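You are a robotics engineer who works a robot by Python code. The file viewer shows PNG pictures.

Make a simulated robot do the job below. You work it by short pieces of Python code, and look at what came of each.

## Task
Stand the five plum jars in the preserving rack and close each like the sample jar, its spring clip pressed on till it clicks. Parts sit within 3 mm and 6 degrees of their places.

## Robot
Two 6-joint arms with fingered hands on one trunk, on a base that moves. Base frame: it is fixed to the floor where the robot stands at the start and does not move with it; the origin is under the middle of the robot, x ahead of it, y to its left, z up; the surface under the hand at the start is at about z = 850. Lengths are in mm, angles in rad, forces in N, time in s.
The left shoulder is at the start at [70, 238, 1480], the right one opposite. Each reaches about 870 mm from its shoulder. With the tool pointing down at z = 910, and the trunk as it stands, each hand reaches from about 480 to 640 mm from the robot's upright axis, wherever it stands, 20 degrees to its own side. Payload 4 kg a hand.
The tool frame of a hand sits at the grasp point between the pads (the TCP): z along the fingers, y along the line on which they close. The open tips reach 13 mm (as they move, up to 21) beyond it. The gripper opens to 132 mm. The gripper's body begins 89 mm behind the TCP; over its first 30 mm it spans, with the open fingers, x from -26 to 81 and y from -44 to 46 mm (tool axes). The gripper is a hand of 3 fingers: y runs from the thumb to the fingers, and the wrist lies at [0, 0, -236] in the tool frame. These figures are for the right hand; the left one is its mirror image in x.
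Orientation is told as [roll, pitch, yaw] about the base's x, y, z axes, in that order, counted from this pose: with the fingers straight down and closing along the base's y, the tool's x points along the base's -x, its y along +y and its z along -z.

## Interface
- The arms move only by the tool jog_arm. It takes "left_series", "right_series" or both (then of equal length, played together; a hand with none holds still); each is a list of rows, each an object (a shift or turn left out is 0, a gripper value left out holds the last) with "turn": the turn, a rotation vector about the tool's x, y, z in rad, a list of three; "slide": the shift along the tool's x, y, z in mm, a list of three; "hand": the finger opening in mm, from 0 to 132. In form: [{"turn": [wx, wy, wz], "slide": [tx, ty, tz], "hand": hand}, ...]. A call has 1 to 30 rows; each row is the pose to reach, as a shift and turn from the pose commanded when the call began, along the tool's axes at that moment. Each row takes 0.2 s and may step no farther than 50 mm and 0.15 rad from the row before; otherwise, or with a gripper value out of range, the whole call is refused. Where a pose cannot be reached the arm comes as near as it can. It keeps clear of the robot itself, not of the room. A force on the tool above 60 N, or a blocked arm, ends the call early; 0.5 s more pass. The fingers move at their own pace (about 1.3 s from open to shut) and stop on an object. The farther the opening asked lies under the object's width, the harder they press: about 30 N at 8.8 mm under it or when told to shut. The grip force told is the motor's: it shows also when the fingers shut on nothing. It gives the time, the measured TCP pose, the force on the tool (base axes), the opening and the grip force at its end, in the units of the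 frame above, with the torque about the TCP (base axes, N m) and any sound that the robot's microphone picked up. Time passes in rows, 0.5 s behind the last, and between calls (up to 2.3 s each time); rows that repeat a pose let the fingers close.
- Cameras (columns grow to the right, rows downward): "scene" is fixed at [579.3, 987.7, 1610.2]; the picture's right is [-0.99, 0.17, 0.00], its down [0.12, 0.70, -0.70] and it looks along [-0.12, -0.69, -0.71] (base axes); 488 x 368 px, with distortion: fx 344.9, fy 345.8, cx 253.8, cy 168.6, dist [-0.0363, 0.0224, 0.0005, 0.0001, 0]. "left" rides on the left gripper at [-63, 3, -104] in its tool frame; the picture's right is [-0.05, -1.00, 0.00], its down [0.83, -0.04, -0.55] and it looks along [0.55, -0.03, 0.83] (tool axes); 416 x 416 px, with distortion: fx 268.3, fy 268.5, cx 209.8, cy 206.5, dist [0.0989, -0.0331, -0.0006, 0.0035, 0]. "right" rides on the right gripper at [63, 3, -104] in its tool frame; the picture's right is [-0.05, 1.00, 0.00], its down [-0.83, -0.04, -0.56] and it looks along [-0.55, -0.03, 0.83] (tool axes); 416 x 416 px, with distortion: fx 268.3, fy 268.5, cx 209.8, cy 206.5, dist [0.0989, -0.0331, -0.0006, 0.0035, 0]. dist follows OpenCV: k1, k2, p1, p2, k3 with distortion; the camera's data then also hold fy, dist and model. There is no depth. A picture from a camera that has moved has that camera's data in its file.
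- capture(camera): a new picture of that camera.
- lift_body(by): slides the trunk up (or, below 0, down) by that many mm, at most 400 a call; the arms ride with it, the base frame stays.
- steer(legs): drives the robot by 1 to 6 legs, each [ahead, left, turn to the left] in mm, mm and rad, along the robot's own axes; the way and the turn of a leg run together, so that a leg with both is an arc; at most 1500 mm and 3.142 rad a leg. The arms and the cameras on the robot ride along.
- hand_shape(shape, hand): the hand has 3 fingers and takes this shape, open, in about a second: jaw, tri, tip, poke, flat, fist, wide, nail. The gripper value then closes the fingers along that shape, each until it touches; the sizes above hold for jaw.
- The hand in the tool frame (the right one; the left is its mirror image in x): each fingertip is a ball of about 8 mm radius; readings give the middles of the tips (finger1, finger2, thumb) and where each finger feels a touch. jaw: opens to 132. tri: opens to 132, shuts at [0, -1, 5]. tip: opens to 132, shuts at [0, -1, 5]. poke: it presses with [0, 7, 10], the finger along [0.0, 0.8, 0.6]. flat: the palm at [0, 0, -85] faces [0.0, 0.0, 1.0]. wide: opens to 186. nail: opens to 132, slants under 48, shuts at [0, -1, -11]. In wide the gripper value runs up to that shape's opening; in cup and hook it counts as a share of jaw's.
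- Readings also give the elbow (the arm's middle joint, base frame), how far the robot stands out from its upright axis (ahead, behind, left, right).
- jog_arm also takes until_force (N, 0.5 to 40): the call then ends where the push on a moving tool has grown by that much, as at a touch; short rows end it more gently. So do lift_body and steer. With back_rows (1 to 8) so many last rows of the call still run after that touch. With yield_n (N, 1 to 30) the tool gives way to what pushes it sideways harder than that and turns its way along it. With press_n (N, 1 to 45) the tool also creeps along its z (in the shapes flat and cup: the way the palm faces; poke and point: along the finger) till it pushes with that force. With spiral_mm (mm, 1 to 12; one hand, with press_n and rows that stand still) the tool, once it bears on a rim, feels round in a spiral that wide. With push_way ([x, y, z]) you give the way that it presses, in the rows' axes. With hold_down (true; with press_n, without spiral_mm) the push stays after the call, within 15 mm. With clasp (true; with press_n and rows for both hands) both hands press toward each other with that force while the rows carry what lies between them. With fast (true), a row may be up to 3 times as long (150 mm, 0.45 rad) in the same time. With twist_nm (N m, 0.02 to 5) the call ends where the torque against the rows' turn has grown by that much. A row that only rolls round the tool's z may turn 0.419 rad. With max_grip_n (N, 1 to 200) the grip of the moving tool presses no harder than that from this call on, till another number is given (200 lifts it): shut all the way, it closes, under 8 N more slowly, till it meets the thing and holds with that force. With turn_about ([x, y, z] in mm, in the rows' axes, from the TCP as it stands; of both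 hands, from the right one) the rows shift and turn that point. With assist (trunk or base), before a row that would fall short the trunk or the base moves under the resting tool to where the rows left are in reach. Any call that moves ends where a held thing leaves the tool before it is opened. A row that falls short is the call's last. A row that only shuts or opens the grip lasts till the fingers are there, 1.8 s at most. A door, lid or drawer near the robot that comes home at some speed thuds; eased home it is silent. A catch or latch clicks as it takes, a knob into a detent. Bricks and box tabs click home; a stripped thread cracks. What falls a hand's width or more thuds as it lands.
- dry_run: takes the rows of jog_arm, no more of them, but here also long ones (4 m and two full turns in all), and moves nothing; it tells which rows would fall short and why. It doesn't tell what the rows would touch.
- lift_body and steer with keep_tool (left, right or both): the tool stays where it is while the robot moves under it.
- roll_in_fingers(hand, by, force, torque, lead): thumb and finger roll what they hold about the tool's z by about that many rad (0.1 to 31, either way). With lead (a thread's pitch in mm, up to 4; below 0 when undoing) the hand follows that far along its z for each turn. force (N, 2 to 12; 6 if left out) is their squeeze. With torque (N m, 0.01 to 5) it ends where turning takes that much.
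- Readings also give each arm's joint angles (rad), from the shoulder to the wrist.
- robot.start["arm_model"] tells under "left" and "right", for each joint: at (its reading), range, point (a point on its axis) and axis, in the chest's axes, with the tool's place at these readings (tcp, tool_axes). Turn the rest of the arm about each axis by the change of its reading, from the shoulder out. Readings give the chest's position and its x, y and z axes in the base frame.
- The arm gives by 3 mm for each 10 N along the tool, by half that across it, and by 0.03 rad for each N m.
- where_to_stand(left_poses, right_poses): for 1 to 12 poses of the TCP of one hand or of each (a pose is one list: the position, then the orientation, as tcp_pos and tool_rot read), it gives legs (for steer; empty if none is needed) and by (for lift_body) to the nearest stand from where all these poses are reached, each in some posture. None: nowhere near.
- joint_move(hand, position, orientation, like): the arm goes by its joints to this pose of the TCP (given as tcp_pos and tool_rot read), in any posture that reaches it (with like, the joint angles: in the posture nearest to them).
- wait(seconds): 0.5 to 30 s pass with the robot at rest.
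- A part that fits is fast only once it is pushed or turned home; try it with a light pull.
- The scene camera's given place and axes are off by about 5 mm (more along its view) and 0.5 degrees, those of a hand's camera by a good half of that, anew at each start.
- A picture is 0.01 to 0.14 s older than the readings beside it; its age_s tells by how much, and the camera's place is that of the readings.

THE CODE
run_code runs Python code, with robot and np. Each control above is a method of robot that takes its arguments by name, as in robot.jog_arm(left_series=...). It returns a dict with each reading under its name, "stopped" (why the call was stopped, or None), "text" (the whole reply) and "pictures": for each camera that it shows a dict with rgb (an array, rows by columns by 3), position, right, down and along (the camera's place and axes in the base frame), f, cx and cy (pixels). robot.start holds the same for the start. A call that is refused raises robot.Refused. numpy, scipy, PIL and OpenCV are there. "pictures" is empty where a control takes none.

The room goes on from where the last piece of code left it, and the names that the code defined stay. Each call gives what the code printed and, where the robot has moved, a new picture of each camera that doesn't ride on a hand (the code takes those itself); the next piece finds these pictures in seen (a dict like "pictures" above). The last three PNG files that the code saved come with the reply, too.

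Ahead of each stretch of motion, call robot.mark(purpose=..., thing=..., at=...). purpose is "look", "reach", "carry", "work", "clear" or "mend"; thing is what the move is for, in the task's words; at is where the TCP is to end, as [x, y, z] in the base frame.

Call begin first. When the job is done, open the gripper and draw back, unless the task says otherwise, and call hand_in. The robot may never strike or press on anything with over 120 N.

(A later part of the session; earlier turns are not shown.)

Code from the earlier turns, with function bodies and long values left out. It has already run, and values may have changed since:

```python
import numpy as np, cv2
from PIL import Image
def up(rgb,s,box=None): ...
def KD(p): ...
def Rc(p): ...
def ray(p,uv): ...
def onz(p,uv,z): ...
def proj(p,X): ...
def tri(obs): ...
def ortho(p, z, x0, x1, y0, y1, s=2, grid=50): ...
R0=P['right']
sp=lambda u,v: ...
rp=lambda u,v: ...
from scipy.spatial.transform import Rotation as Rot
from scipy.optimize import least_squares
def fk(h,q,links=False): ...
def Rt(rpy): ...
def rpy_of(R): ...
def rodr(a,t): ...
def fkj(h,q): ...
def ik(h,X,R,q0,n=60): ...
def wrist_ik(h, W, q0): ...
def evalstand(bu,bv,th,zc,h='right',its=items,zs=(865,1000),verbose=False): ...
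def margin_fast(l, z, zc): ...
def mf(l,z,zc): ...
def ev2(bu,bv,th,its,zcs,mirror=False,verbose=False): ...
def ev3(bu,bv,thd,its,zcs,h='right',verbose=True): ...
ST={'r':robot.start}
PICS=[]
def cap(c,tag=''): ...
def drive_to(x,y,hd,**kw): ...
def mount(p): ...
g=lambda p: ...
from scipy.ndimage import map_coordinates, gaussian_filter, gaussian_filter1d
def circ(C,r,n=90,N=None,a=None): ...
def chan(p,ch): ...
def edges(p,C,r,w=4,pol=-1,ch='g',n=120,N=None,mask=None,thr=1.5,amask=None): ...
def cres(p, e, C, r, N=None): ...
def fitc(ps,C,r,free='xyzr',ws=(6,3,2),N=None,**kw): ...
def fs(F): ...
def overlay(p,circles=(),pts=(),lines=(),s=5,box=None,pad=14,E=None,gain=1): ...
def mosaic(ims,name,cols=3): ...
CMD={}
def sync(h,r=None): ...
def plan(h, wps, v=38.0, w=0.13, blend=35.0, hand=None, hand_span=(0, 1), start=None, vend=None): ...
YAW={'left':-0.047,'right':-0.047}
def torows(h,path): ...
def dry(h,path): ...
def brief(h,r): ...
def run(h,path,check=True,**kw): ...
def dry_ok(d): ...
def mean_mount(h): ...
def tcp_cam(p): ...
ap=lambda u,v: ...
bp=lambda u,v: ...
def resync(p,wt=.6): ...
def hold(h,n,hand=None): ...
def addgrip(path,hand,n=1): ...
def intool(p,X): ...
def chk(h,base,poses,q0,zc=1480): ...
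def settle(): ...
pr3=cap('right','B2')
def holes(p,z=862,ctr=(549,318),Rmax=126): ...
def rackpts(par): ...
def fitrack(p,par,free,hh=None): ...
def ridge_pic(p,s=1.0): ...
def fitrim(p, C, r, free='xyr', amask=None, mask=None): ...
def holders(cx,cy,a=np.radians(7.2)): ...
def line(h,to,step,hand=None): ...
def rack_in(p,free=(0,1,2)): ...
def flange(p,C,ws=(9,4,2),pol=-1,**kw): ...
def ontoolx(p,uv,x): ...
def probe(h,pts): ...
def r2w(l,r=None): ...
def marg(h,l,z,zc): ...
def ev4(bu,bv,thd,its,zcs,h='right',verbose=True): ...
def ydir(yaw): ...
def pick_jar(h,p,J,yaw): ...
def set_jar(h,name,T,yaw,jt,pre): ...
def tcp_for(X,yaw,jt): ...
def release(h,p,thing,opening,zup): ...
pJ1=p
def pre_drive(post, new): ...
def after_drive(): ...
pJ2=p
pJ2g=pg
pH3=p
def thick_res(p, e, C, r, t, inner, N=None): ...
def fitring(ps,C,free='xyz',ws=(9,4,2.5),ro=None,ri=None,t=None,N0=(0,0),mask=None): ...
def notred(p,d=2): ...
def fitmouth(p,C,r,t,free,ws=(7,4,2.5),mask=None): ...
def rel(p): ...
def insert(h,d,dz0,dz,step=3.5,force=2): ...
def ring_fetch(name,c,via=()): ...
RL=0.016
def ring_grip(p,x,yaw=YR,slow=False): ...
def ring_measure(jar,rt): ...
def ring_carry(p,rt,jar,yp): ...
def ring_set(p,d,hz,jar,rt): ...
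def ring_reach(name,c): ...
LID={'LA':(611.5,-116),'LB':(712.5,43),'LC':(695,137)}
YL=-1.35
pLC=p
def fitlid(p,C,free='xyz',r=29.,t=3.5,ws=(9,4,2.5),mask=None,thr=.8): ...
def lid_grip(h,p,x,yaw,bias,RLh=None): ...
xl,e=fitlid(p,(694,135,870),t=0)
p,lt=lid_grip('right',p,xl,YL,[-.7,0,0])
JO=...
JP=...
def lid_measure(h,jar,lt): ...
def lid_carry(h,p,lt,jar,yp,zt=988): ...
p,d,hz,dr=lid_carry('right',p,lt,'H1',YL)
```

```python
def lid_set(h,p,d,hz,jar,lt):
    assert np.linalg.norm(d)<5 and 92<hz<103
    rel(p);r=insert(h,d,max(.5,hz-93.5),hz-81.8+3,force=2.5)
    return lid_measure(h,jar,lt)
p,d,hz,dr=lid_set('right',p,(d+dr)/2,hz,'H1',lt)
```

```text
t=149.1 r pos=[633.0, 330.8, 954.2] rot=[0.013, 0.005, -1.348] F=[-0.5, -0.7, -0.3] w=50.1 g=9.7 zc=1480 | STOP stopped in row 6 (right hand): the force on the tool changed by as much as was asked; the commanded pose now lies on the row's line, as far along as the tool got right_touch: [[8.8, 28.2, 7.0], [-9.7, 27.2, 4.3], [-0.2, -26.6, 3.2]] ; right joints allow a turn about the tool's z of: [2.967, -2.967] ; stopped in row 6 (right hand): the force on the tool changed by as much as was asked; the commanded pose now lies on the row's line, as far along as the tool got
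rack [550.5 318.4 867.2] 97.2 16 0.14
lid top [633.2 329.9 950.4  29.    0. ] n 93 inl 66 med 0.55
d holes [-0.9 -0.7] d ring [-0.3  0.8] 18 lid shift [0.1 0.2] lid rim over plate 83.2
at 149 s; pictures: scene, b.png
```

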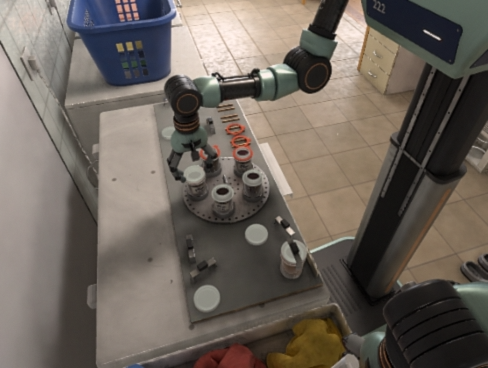

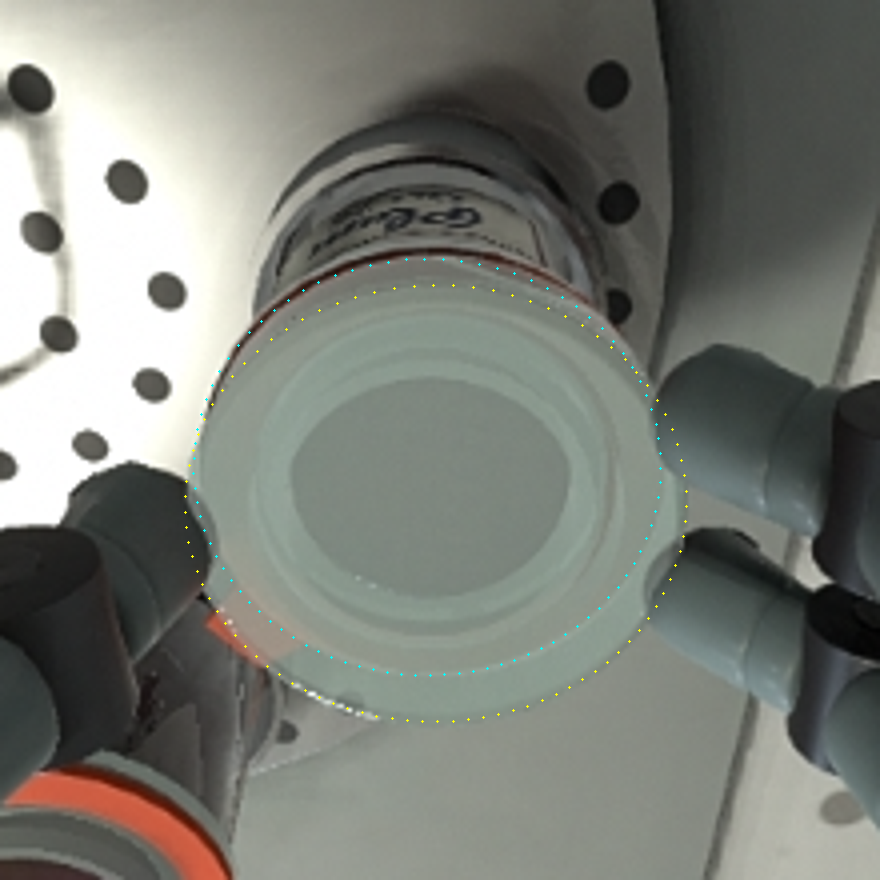

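```python
def lid_reach(h,name,c,yaw,opening=68,rl=None):
    X=LID[name];rl=RL if rl is None else rl
    robot.mark(purpose='reach',thing='glass lid',at=[X[0],X[1],874])
    pre=[((c[0],c[1],990),None)] if c is not None else []
    mid=np.array(X)+(np.array(CMD[h][0][:2])-X)*0.25;o=(rl,0,yaw)
    r=run(h,plan(h,pre+[((mid[0],mid[1],975),(rl,0,.75*yaw+.25*YAW[h])),((X[0],X[1],905),o)],blend=[18]*len(pre)+[40],hand=opening))
    p=cap(h,name+' hover');x,e=fitlid(p,(X[0],X[1],870),t=0)
    assert np.linalg.norm(x[:2]-X)<7 and abs(x[2]-870)<3.5
    return p,x
c=release('right',p,'glass lid',67,0)
p,x=lid_reach('right','LB',c,YL)
p,lt=lid_grip('right',p,x,YL,[-.7,0,0])
assert 48<ST['r']['right_gripper_width']<56 and lt[2]<5.3
p,d,hz,dr=lid_carry('right',p,lt,'H2',YL)
```

```text
t=150.2 r pos=[632.7, 331.2, 954.3] rot=[0.013, 0.005, -1.348] F=[0.3, 0.0, -0.1] w=66.4 g=0.1 zc=1480  right_mean force: [0.0, -0.05, -0.37] ; right joints allow a turn about the tool's z of: [2.967, -2.967]
t=153.0 r pos=[711.7, 41.4, 906.5] rot=[0.017, -0.005, -1.348] F=[-0.6, -0.3, -0.6] w=66.9 g=0.2 zc=1481  right joints allow a turn about the tool's z of: [3.316, -2.618]
lid top [710.6  41.2 870.3  29.    0. ] n 120 inl 119 med 0.26
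t=154.8 r pos=[710.0, 42.1, 880.0] rot=[0.016, -0.007, -1.349] F=[0.5, -0.4, 0.6] w=66.9 g=0.1 zc=1481  right joints allow a turn about the tool's z of: [3.316, -2.618]
t=156.2 r pos=[710.3, 41.9, 874.4] rot=[0.012, -0.005, -1.348] F=[0.4, -0.1, 0.5] w=67.4 g=0.1 zc=1481 | STOP stopped in row 4 (right hand): the force on the tool changed by as much as was asked; the commanded pose now lies on the row's line, as far along as the tool got right_touch: [-, -, [4.0, -47.8, 14.4]] ; right joints allow a turn about the tool's z of: [3.316, -2.618] ; stopped in row 4 (right hand): the force on the tool changed by as much as was asked; the commanded pose now lies on the row's line, as far along as the tool got
t=157.2 r pos=[710.4, 41.8, 874.3] rot=[0.014, -0.005, -1.348] F=[0.3, -0.1, 0.7] w=51.4 g=10.1 zc=1481  right_mean force: [-0.08, -0.07, 1.33] ; right_touch: [[8.7, 26.0, 5.1], [-8.8, 27.6, 5.1], [-0.2, -28.9, 4.5]] ; right joints allow a turn about the tool's z of: [3.316, -2.618]
lid top [709.1  40.6 870.1  29.    0. ] n 101 inl 90 med 0.38
in tool [-1.  -1.1  4. ] [[11.6, 32.4, 4.6], [-12.4, 32.7, 5.6], [0.2, -34.8, 4.4]]
t=159.7 r pos=[586.3, 248.2, 967.9] rot=[0.014, 0.0, -1.349] F=[-0.1, 0.0, -0.7] w=50.1 g=10.1 zc=1481  right_touch: [[9.9, 27.3, 6.5], [-9.0, 27.9, 4.9], [-0.2, -27.8, 3.4]] ; right joints allow a turn about the tool's z of: [2.967, -2.967]
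rack [552.2 318.2 866.9] 97.2 14 0.25
lid top [586.9 247.1 963.6  29.    0. ] n 89 inl 64 med 0.49
d holes [-0.8 -1.5] d ring [-0.5 -1.5] 34 lid shift [-0.2  0.6] lid rim over plate 96.8
at 160 s; pictures: scene, a.png, b.png
```

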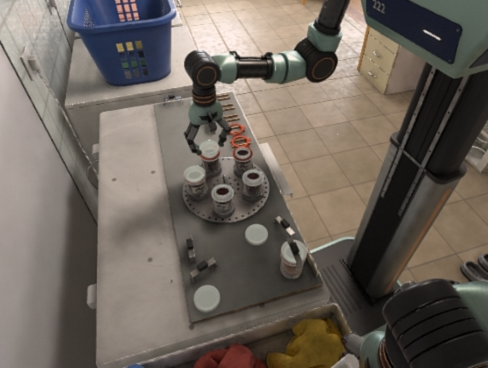

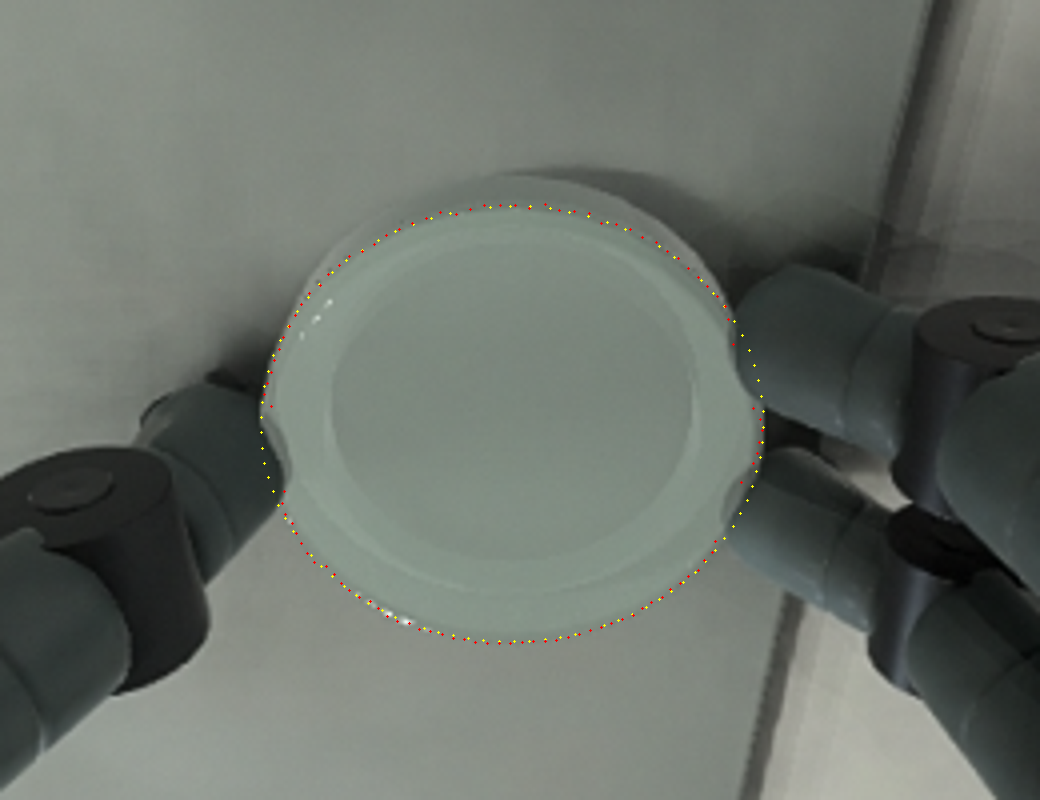

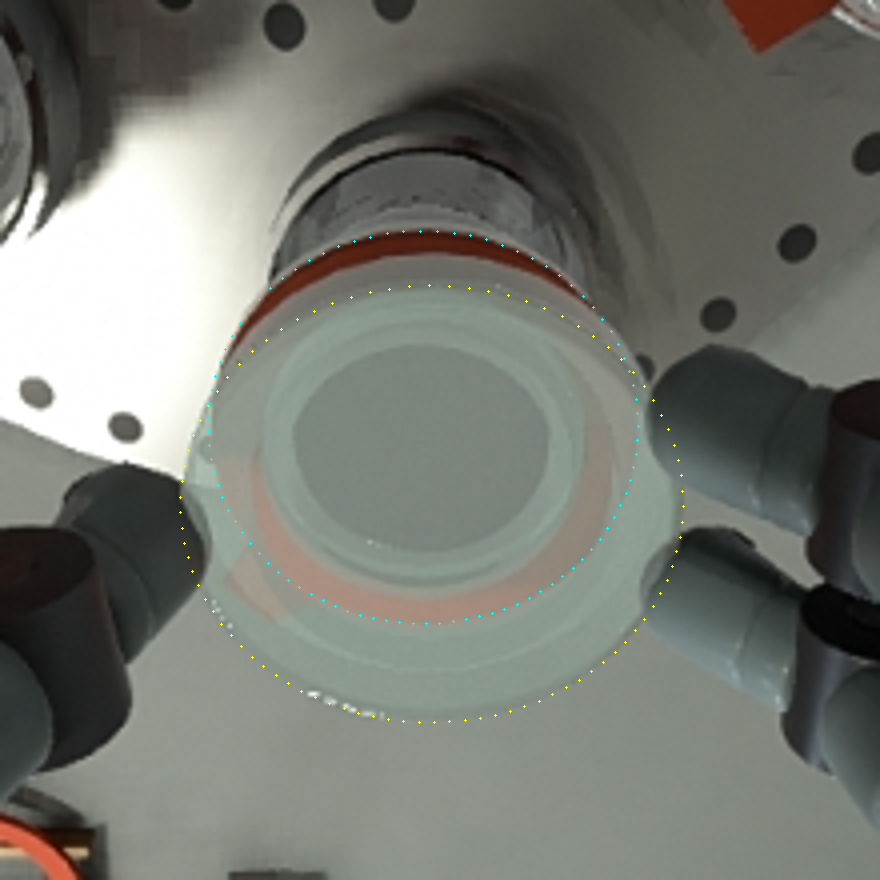

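```python
p,d,hz,dr=lid_set('right',p,(d+dr)/2,hz,'H2',lt)
assert hz<84.3
Image.open('b.png').save('c.png')
c=release('right',p,'glass lid',67,0)
p,x=lid_reach('right','LA',c,YL);pLA=p
p,lt=lid_grip('right',p,x,YL,[-.7,0,0])
assert 48<ST['r']['right_gripper_width']<56 and lt[2]<5.3
p,d,hz,dr=lid_carry('right',p,lt,'H3',YL,zt=984)
```

```text
t=161.6 r pos=[585.8, 246.3, 953.9] rot=[0.015, 0.0, -1.349] F=[-0.5, 0.4, 1.3] w=50.0 g=10.1 zc=1480 | STOP stopped in row 6 (right hand): the force on the tool changed by as much as was asked; the commanded pose now lies on the row's line, as far along as the tool got right_touch: [[9.0, 27.1, 6.6], [-8.9, 28.1, 5.1], [0.4, -27.2, 4.8]] ; right joints allow a turn about the tool's z of: [2.967, -2.967] ; stopped in row 6 (right hand): the force on the tool changed by as much as was asked; the commanded pose now lies on the row's line, as far along as the tool got
rack [552.  319.7 867.2] 97.2 10 0.19
lid top [586.6 246.7 949.6  29.    0. ] n 99 inl 87 med 0.38
d holes [-0.5  0.2] d ring None 0 lid shift [0.1 0.4] lid rim over plate 82.3
t=163.4 r pos=[587.3, 245.9, 953.7] rot=[0.014, 0.0, -1.349] F=[0.4, -0.1, 0.0] w=67.0 g=0.1 zc=1480  right_mean force: [-0.06, 0.01, 0.33] ; right joints allow a turn about the tool's z of: [2.967, -2.967]
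t=166.8 r pos=[610.3, -116.8, 901.9] rot=[0.021, 0.002, -1.357] F=[0.2, 0.8, 0.3] w=67.1 g=0.0 zc=1480  right joints allow a turn about the tool's z of: [3.316, -2.443]
lid top [ 608.7 -119.1  869.4   29.     0. ] n 120 inl 120 med 0.13
t=168.1 r pos=[608.5, -118.7, 878.8] rot=[0.021, 0.002, -1.357] F=[-1.0, 0.0, -0.3] w=67.1 g=0.0 zc=1480  right joints allow a turn about the tool's z of: [3.491, -2.443]
t=169.5 r pos=[609.4, -119.4, 875.1] rot=[0.02, 0.002, -1.357] F=[0.4, -0.4, -0.1] w=67.1 g=0.0 zc=1480 | STOP stopped in row 5 (right hand): the force on the tool changed by as much as was asked; the commanded pose now lies on the row's line, as far along as the tool got right_touch: [-, -, [-1.5, -47.5, 13.0]] ; right joints allow a turn about the tool's z of: [3.491, -2.443] ; stopped in row 5 (right hand): the force on the tool changed by as much as was asked; the commanded pose now lies on the row's line, as far along as the tool got
t=170.5 r pos=[609.1, -119.5, 875.2] rot=[0.02, 0.002, -1.357] F=[-0.5, 0.4, 0.7] w=50.8 g=10.0 zc=1480  right_mean force: [-0.34, -0.25, 0.91] ; right_touch: [[9.0, 28.7, 5.0], [-9.9, 26.2, 5.1], [1.6, -26.9, 5.9]] ; right joints allow a turn about the tool's z of: [3.491, -2.443]
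lid top [ 609.1 -119.5  869.4   29.     0. ] n 103 inl 97 med 0.34
in tool [-0.2 -0.9  4.4] [[12.1, 32.6, 5.0], [-12.2, 32.7, 5.1], [-0.4, -33.8, 4.1]]
t=173.8 r pos=[490.6, 265.3, 971.0] rot=[0.013, -0.001, -1.349] F=[-0.6, -0.3, -0.6] w=50.0 g=9.7 zc=1479  right_touch: [[9.2, 28.8, 4.4], [-9.6, 27.0, 5.2], [0.1, -28.0, 5.7]] ; right joints allow a turn about the tool's z of: [2.967, -2.967]
rack [551.9 319.2 868. ] 97.2 17 0.19
lid top [490.5 264.8 965.9  29.    0. ] n 87 inl 68 med 0.38
d holes [ 2.2 -1.5] d ring [ 2.4 -1.1] 38 lid shift [-0.1 -0.2] lid rim over plate 97.9
at 174 s; pictures: scene, c.png, a.png, b.png
```

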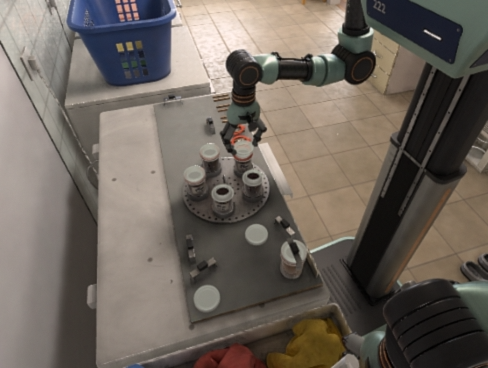

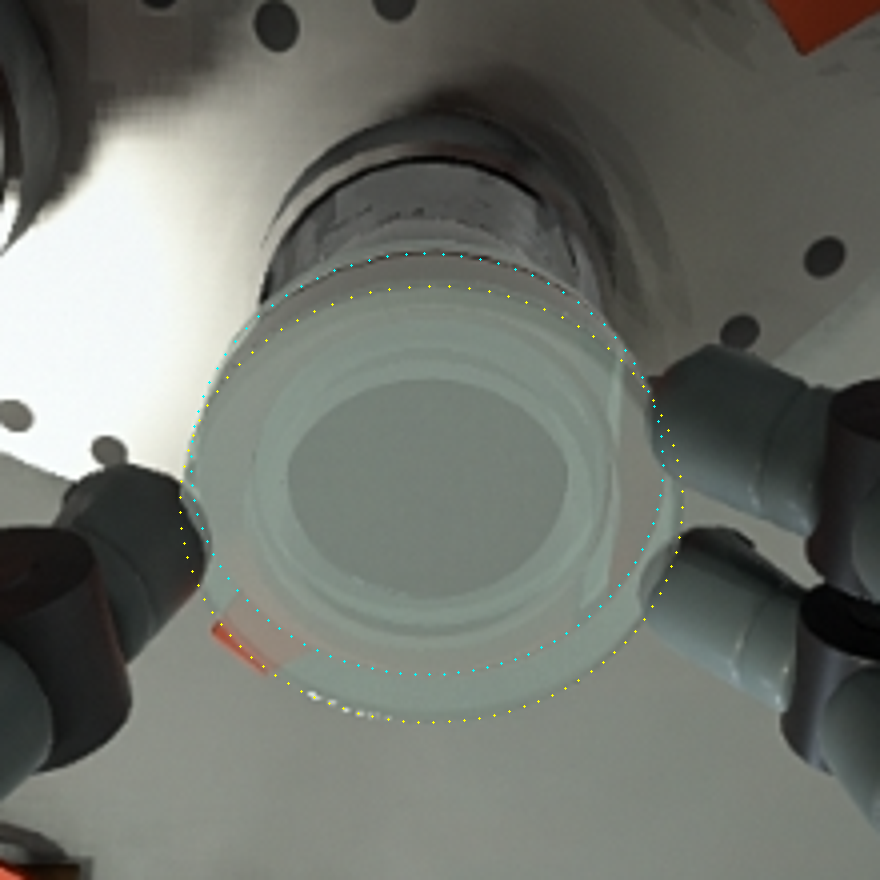

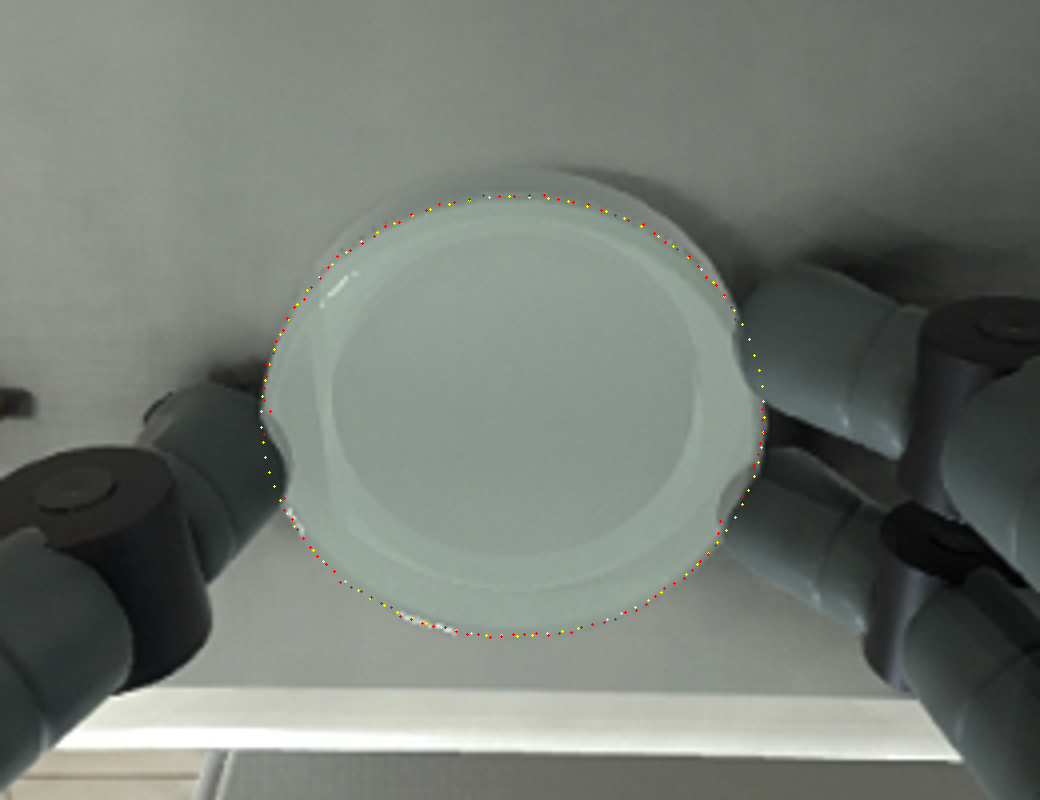

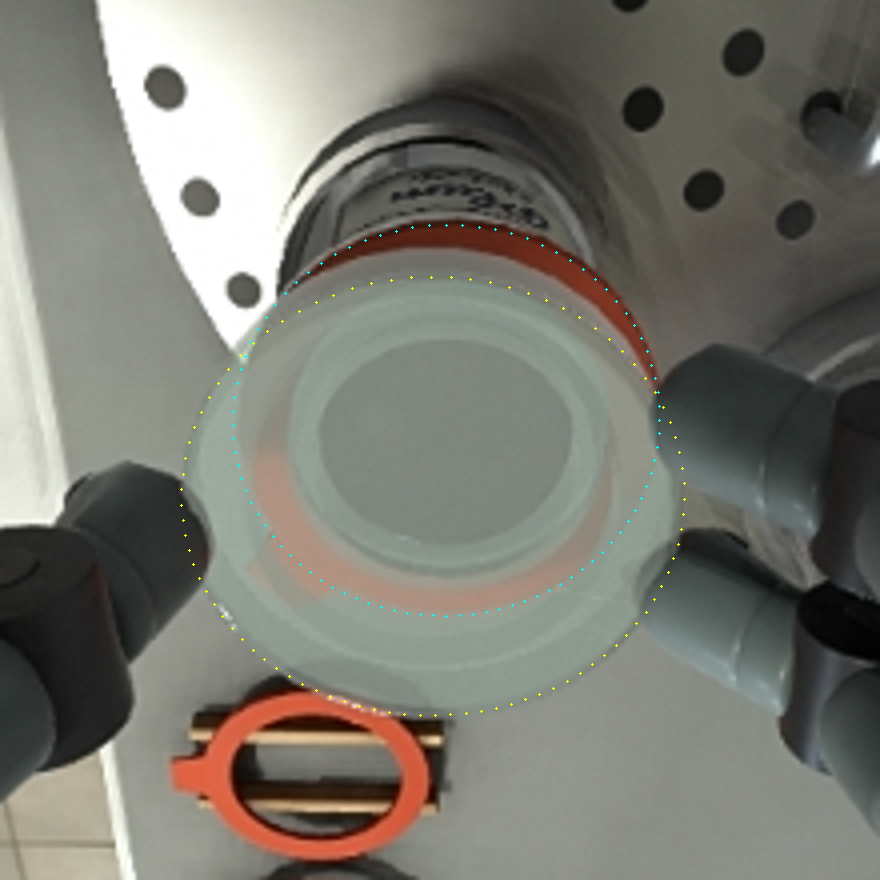

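```python
p,d,hz,dr=lid_set('right',p,(d+dr)/2,hz,'H3',lt)
assert hz<84.3
Image.open('b.png').save('c.png')
Image.fromarray(ortho(pJ2,887,530,620,-10,90,6,grid=10)).save('a.png')
```

```text
t=175.7 r pos=[492.8, 262.9, 954.3] rot=[0.013, -0.001, -1.349] F=[-0.5, 0.8, 1.2] w=50.0 g=10.2 zc=1481 | STOP stopped in row 6 (right hand): the force on the tool changed by as much as was asked; the commanded pose now lies on the row's line, as far along as the tool got right_touch: [[9.5, 28.6, 4.8], [-10.6, 27.0, 4.7], [1.3, -27.9, 6.6]] ; right joints allow a turn about the tool's z of: [2.967, -2.967] ; stopped in row 6 (right hand): the force on the tool changed by as much as was asked; the commanded pose now lies on the row's line, as far along as the tool got
rack [551.5 318.4 868.2] 97.2 16 0.22
lid top [492.9 262.8 950.6  29.    0. ] n 86 inl 65 med 0.46
d holes [-0.6  0.1] d ring [-0.3  1.1] 22 lid shift [-0.1  0.3] lid rim over plate 82.4
at 176 s; pictures: scene, b.png, c.png, a.png
```

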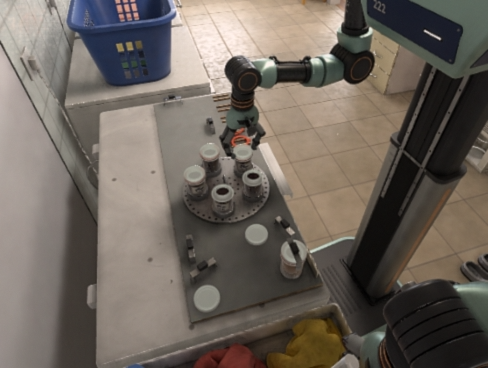

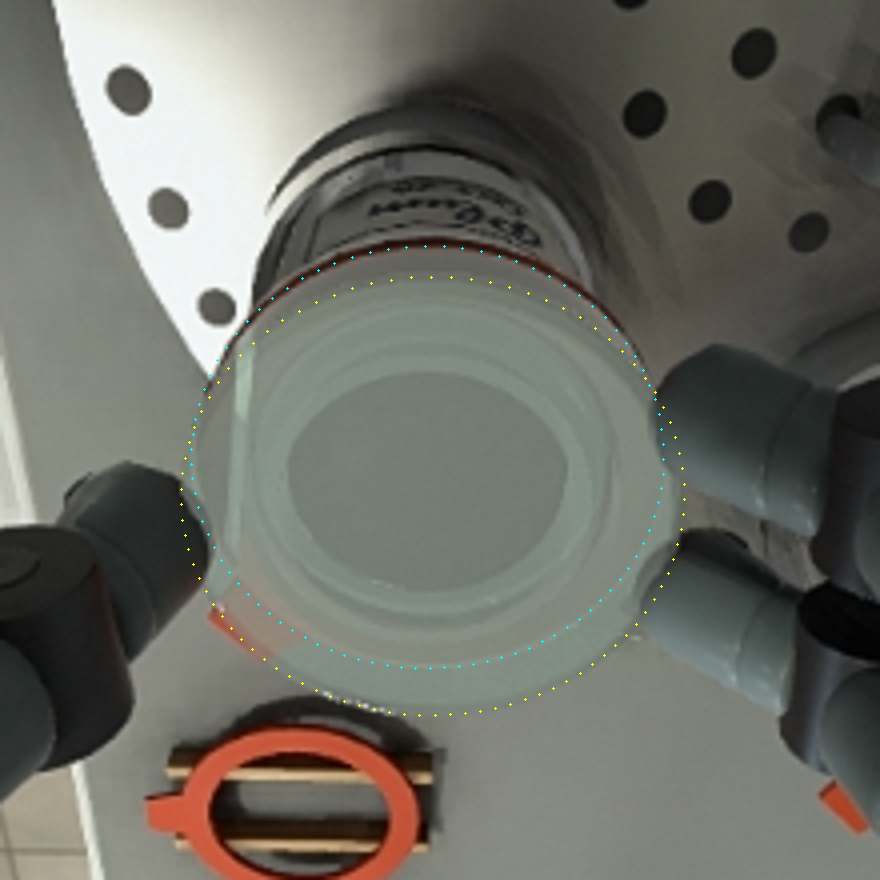

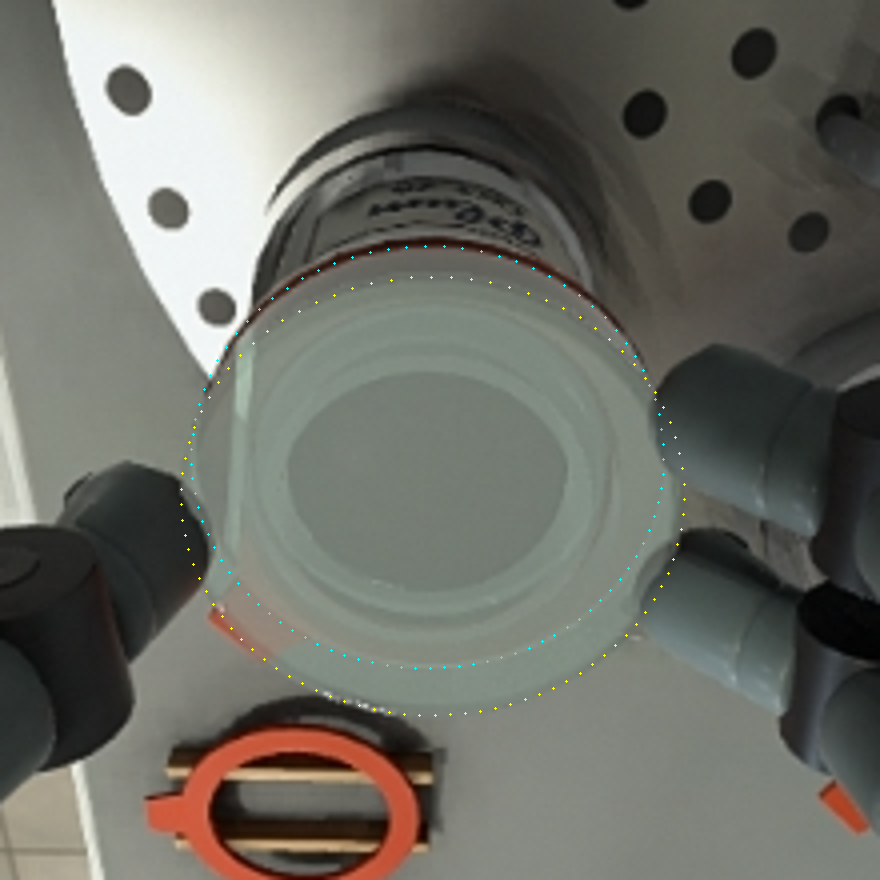

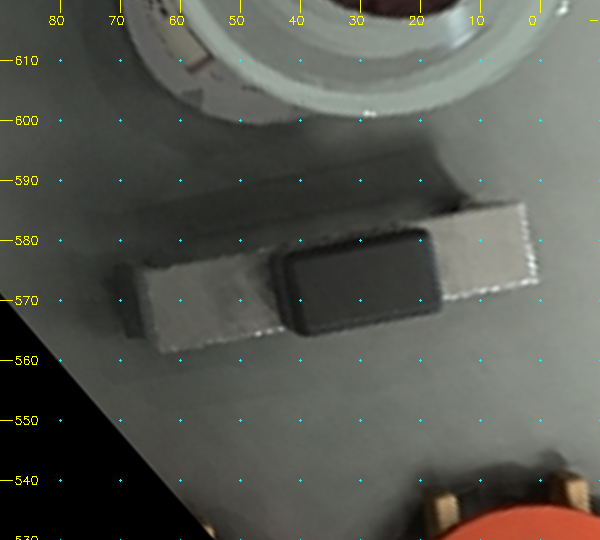

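```python
c=release('right',p,'glass lid',67,0)
robot.mark(purpose='reach',thing='spring clip',at=[574,33,900])
r=run('right',plan('right',[((c[0],c[1],990),None),((552,95,975),(0,0,-1.39)),((574,33,928),(0,0,-1.398))],blend=[18,35],hand=30,hand_span=(.25,1)))
print(r['right_fingertips'])
p=cap('right','C2 hover');pC2=p;up(p['rgb'],2.5).save('r.png');up(p['rgb'],7,(140,70,280,230)).save('a.png')
up(pLC['rgb'],10,(130,365,230,416)).save('b.png')
```

```text
t=177.4 r pos=[493.8, 262.1, 953.5] rot=[0.015, -0.002, -1.351] F=[-0.2, -0.7, -0.4] w=66.5 g=0.1 zc=1481  right_mean force: [0.06, -0.07, 0.34] ; right joints allow a turn about the tool's z of: [2.967, -2.967]
t=180.5 r pos=[575.1, 33.2, 926.1] rot=[0.005, -0.001, -1.393] F=[0.4, -0.6, 1.0] w=29.2 g=0.0 zc=1480  right joints allow a turn about the tool's z of: [2.793, -2.967]
[[11.7, 22.7, 5.4], [-12.2, 23.5, 5.6], [-0.1, -23.5, 4.0]]
at 181 s; pictures: scene, r.png, a.png, b.png
```

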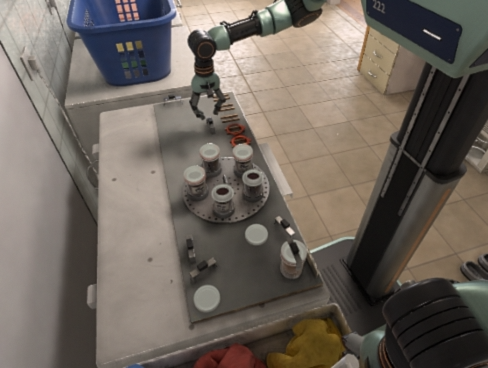

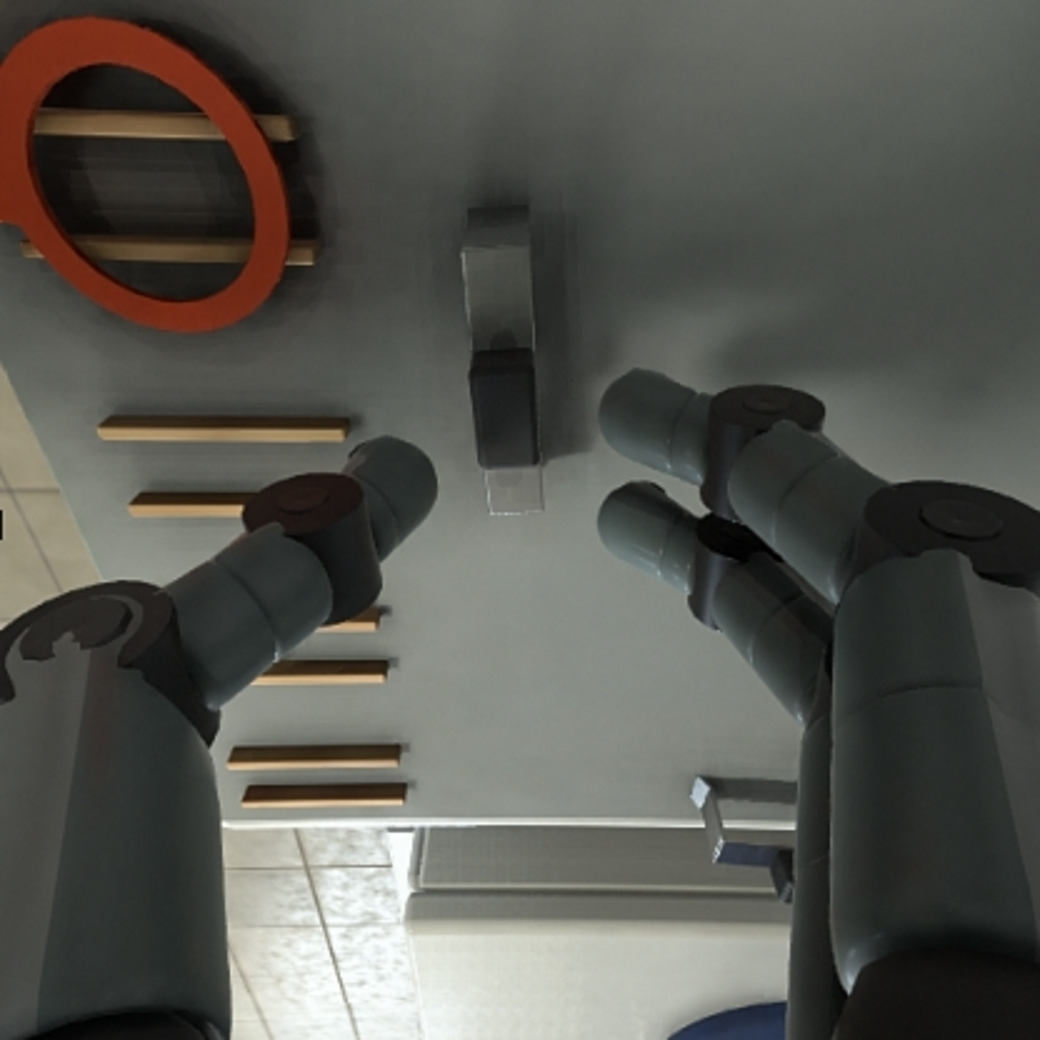

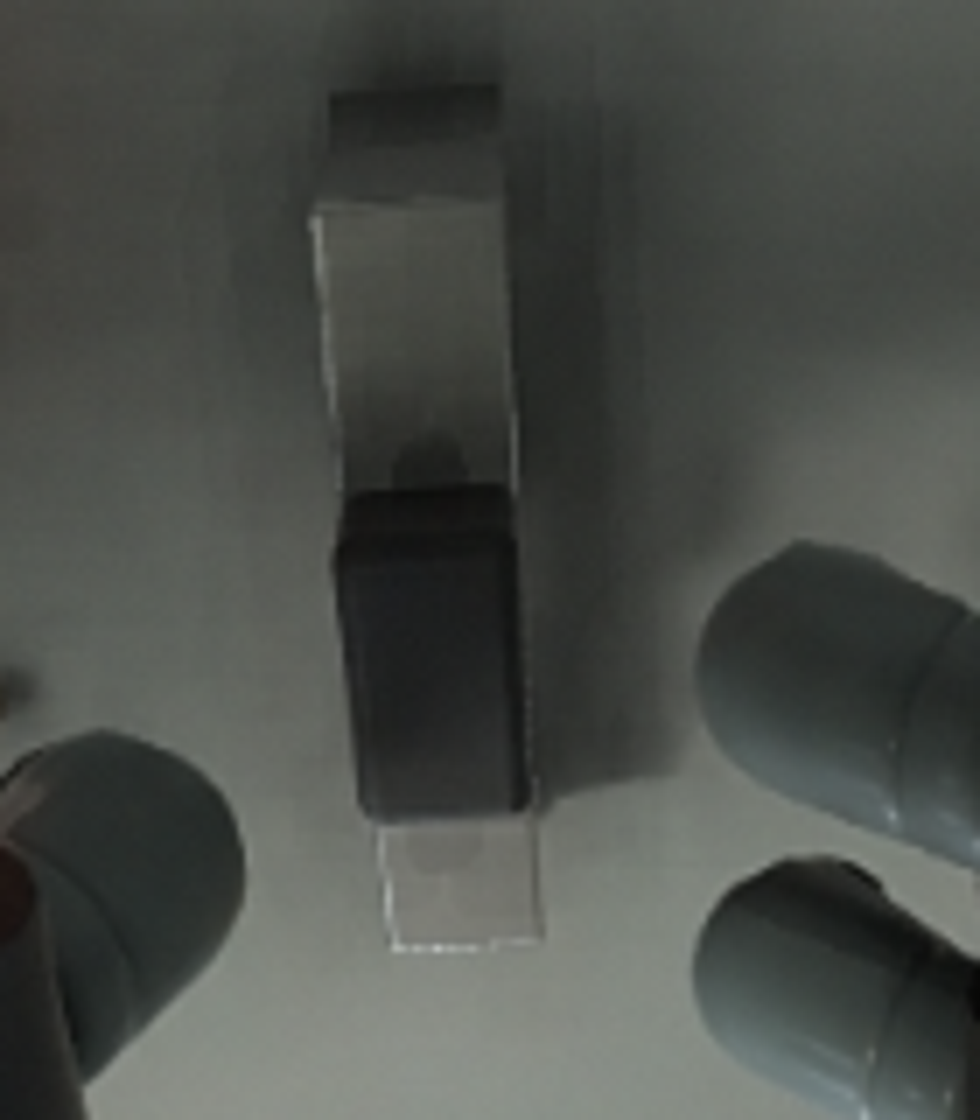

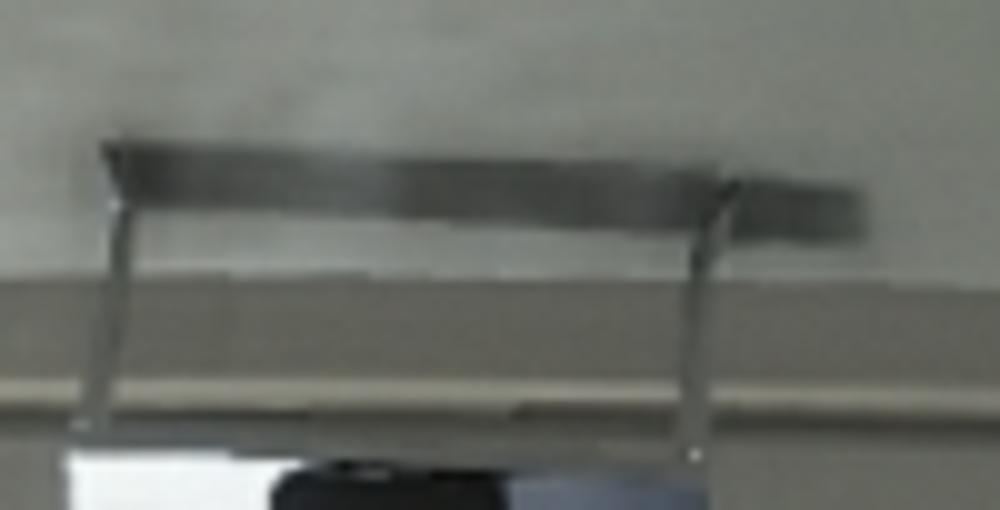

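```python
from scipy.spatial import ConvexHull
DIM=dict(L=64.,W=14.,Lb=24.,Wb=14.,Hb=12.,Hl=26.)
def clipT(x):
    R=Rot.from_euler('xyz',[x[4],x[5],x[3]]).as_matrix() if len(x)>4 else Rot.from_euler('z',x[3]).as_matrix()
    return lambda P_:np.array(P_,float).reshape(-1,3)@R.T+x[:3]
_d=np.array([[np.cos(a)*np.cos(b),np.sin(a)*np.cos(b),np.sin(b)] for a in np.linspace(0,np.pi/2,4) for b in np.linspace(0,np.pi/2,4)])
def blockpts(D,rr=1.5):
    o=[]
    for sx in(-1,1):
        for sy in(-1,1):
            o.append(np.array([sx*(D['Lb']/2-rr),sy*(D['Wb']/2-rr),D['Hb']-rr])+rr*_d*[sx,sy,1])
            o.append(np.array([sx*(D['Lb']/2-rr),sy*(D['Wb']/2-rr),rr])+rr*_d*[sx,sy,-1])
    return np.vstack(o)
def hullpoly(p,x,D):
    uv=proj(p,clipT(x)(blockpts(D)));H=ConvexHull(uv);return uv[H.vertices],H.equations
def search(p,uv,nn,w,pol,thr,ch='g',log=False):
    s=np.arange(-w-1,w+1.01,.2);im=gaussian_filter(chan(p,ch),.5);t=np.c_[-nn[:,1],nn[:,0]];pr=0
    for k in(-1,0,1):
        xy=uv[:,None]+s[None,:,None]*nn[:,None]+k*t[:,None];pr=pr+map_coordinates(im,[xy[...,1],xy[...,0]],order=3,mode='nearest')/3
    gr=gaussian_filter1d(pr,2,axis=1,order=1)/.2;gr=np.abs(gr) if pol==0 else gr*pol
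    if log: gr=gr/(np.maximum(pr,5)+20)*70
    gr[:,:5]=0;gr[:,-5:]=0;i=gr.argmax(1);ok=(gr.max(1)>thr)&(i>5)&(i<len(s)-6)
    e=uv+s[i][:,None]*nn;ok&=(e.min(1)>2)&(e.max(1)<413);return e,ok
def barsegs(D):
    L,W,b=D['L']/2,D['W']/2,D['Lb']/2+9
    return [((b,W,0),(L-1,W,0)),((b,-W,0),(L-1,-W,0)),((-b,W,0),(-L+1,W,0)),((-b,-W,0),(-L+1,-W,0)),((L,-W+1,0),(L,W-1,0)),((-L,-W+1,0),(-L,W-1,0))]
def fitclip(ps,x0,free,dims=(),ws=(7,4,2,1.5),mask=None,D=None):
    D=dict(D or DIM);x=np.r_[x0,np.zeros(6-len(x0))].astype(float);idx=['xyzabc'.index(c) for c in free]
    for it,w in enumerate(ws):
        OB=[]
        for p in ps:
            poly,eq=hullpoly(p,x,D);cl=np.vstack([poly,poly[:1]]);d=np.r_[0,np.cumsum(np.linalg.norm(np.diff(cl,axis=0),axis=1))];u=np.linspace(0,d[-1],80,endpoint=False)
            uv=np.c_[np.interp(u,d,cl[:,0]),np.interp(u,d,cl[:,1])];nn=eq[(uv@eq[:,:2].T+eq[:,2]).argmax(1),:2]
            e,ok=search(p,uv,nn,w,1,2,log=True)
            if mask is not None: ok&=mask(e)
            bars=[]
            if it>=1:
              for k,(a,b) in enumerate(barsegs(D)):
                q=proj(p,clipT(x)(np.linspace(a,b,10)));t=q[-1]-q[0];t/=np.linalg.norm(t);e2,ok2=search(p,q,np.tile([t[1],-t[0]],(10,1)),min(w,2.5),0,2.5)
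                if mask is not None: ok2&=mask(e2)
                bars.append((k,e2[ok2]))
            OB.append((p,e[ok],bars))
        def f(v):
            y=x.copy();y[idx]=v[:len(idx)];Dd=dict(D);Dd.update(zip(dims,v[len(idx):]));o=[]
            for p,e,bars in OB:
                if len(e): poly,eq=hullpoly(p,y,Dd);o.append((e@eq[:,:2].T+eq[:,2]).max(1))
                S=barsegs(Dd)
                for k,e2 in bars:
                    if len(e2): q=proj(p,clipT(y)(S[k]));t=q[1]-q[0];t/=np.linalg.norm(t);o.append((e2-q[0])@[t[1],-t[0]])
            return np.concatenate(o)
        dd=dims if it>=1 else ()
        v0=np.r_[x[idx],[D[k] for k in dims]]
        s=least_squares(lambda v:np.r_[f(v),(v-v0)*np.r_[[.03 if i<3 else 2 for i in idx],np.full(len(dims),.1 if it>=1 else 10)]],v0,loss='cauchy',f_scale=.5,x_scale=np.r_[[1 if i<3 else .02 for i in idx],np.ones(len(dims))],diff_step=None)
        x[idx]=s.x[:len(idx)];D.update(zip(dims,s.x[len(idx):]))
    rs=f(s.x);print('clip',x[:3].round(1),'deg',np.degrees(x[3:]).round(1),{k:round(float(D[k]),1) for k in dims},'n',len(rs),'inl',(np.abs(rs)<.7).sum(),'med %.2f'%np.median(np.abs(rs)))
    return x,D
def cliplines(x,D=DIM):
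    T=clipT(x);L,W,b,wb,H,Hl=D['L']/2,D['W']/2,D['Lb']/2,D['Wb']/2,D['Hb'],D['Hl']
    return [T([(L,W,0),(L,-W,0),(-L,-W,0),(-L,W,0),(L,W,0)]),T([(b,wb,H),(b,-wb,H),(-b,-wb,H),(-b,wb,H),(b,wb,H)]),T([(L,W,0),(L,W,-Hl+6),(L+2.5,W,-Hl),(L+2.5,-W,-Hl),(L,-W,-Hl+6),(L,-W,0)]),T([(-L,W,0),(-L,W,-Hl+6),(-L-2.5,W,-Hl),(-L-2.5,-W,-Hl),(-L,-W,-Hl+6),(-L,-W,0)])]
pJ4g=[q for q in PICS if q['tag']=='J4 grip'][0]
x0=np.array([574,33,887,np.radians(99.9)])
for q in(pC2,pJ2,pJ2g): xq,_=fitclip([q],x0,'xya')
xc,Dc=fitclip([pC2,pJ2g],x0,'xyza',dims=('L','W','Lb','Wb','Hb'))
x3=np.r_[onz(pJ4g,rp(462,82),886),np.radians(90)];print(x3)
xc3,D3=fitclip([pJ4g],x3,'xya',dims=('L','W','Lb','Wb'))
mosaic([overlay(pC2,lines=cliplines(xc,Dc),s=None),overlay(pJ2g,lines=cliplines(xc,Dc),s=None),overlay(pJ4g,lines=cliplines(xc3,D3),s=None)],'a.png')
```

```text
clip [572.4  31.7 887. ] deg [100.7   0.    0. ] {} n 139 inl 101 med 0.30
clip [573.8  33.1 887. ] deg [100.6   0.    0. ] {} n 120 inl 105 med 0.12
clip [571.8  31.4 887. ] deg [100.4   0.    0. ] {} n 118 inl 100 med 0.32
clip [572.1  33.9 890.6] deg [100.6   0.    0. ] {'L': 62.1, 'W': 13.8, 'Lb': 21.9, 'Wb': 13.1, 'Hb': 13.7} n 248 inl 227 med 0.17
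[660.83552743 512.01773176 886.           1.57079633]
clip [660.  512.3 886. ] deg [94.7  0.   0. ] {'L': 63.5, 'W': 14.0, 'Lb': 22.5, 'Wb': 13.5} n 139 inl 127 med 0.30
at 181 s; pictures: a.png
```

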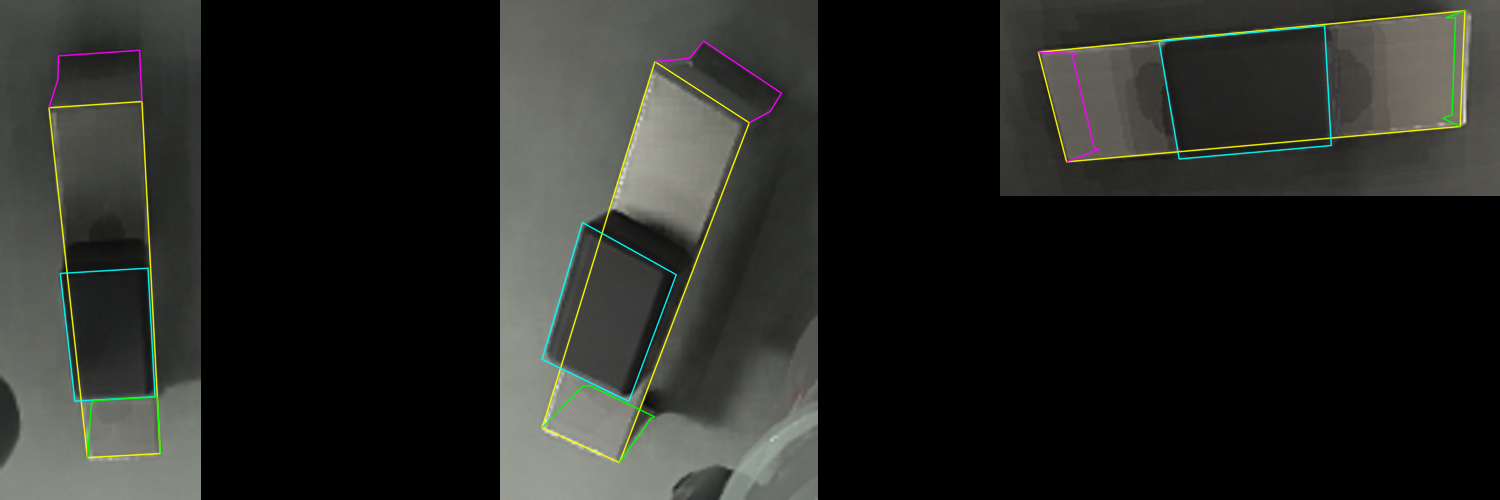

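```python
DIM.update(L=63.5,W=14,Lb=22.3,Wb=13.5,Hb=13)
pJ1g=[q for q in PICS if q['tag']=='jar grip'][1]
x1=np.array([709,-137,888,np.radians(0)]);views=[R0,pr3,pJ1,pJ2,pJ2g,pH3]
xs=[]
for q in views: xq,_=fitclip([q],x1,'xya');xs.append(xq)
xc1,D1=fitclip(views,np.mean(xs,0),'xyza',dims=('L','W','Lb','Wb','Hb'),ws=(4,3,2,1.5))
mosaic([overlay(q,lines=cliplines(xc1,D1),s=None) for q in views],'a.png')
```

```text
clip [ 703.7 -135.3  888. ] deg [1.4 0.  0. ] {} n 137 inl 122 med 0.14
clip [ 701.8 -134.8  888. ] deg [1.8 0.  0. ] {} n 135 inl 125 med 0.24
clip [ 705.7 -135.3  888. ] deg [1.7 0.  0. ] {} n 111 inl 105 med 0.14
clip [ 702.1 -134.6  888. ] deg [0.5 0.  0. ] {} n 140 inl 129 med 0.29
clip [ 703.5 -134.5  888. ] deg [1.7 0.  0. ] {} n 92 inl 79 med 0.32
clip [ 698.6 -133.9  888. ] deg [0.9 0.  0. ] {} n 138 inl 130 med 0.25
clip [ 701.9 -135.5  887.3] deg [1.5 0.  0. ] {'L': 64.2, 'W': 14.1, 'Lb': 23.2, 'Wb': 13.3, 'Hb': 13.1} n 707 inl 568 med 0.32
at 181 s; pictures: a.png
```

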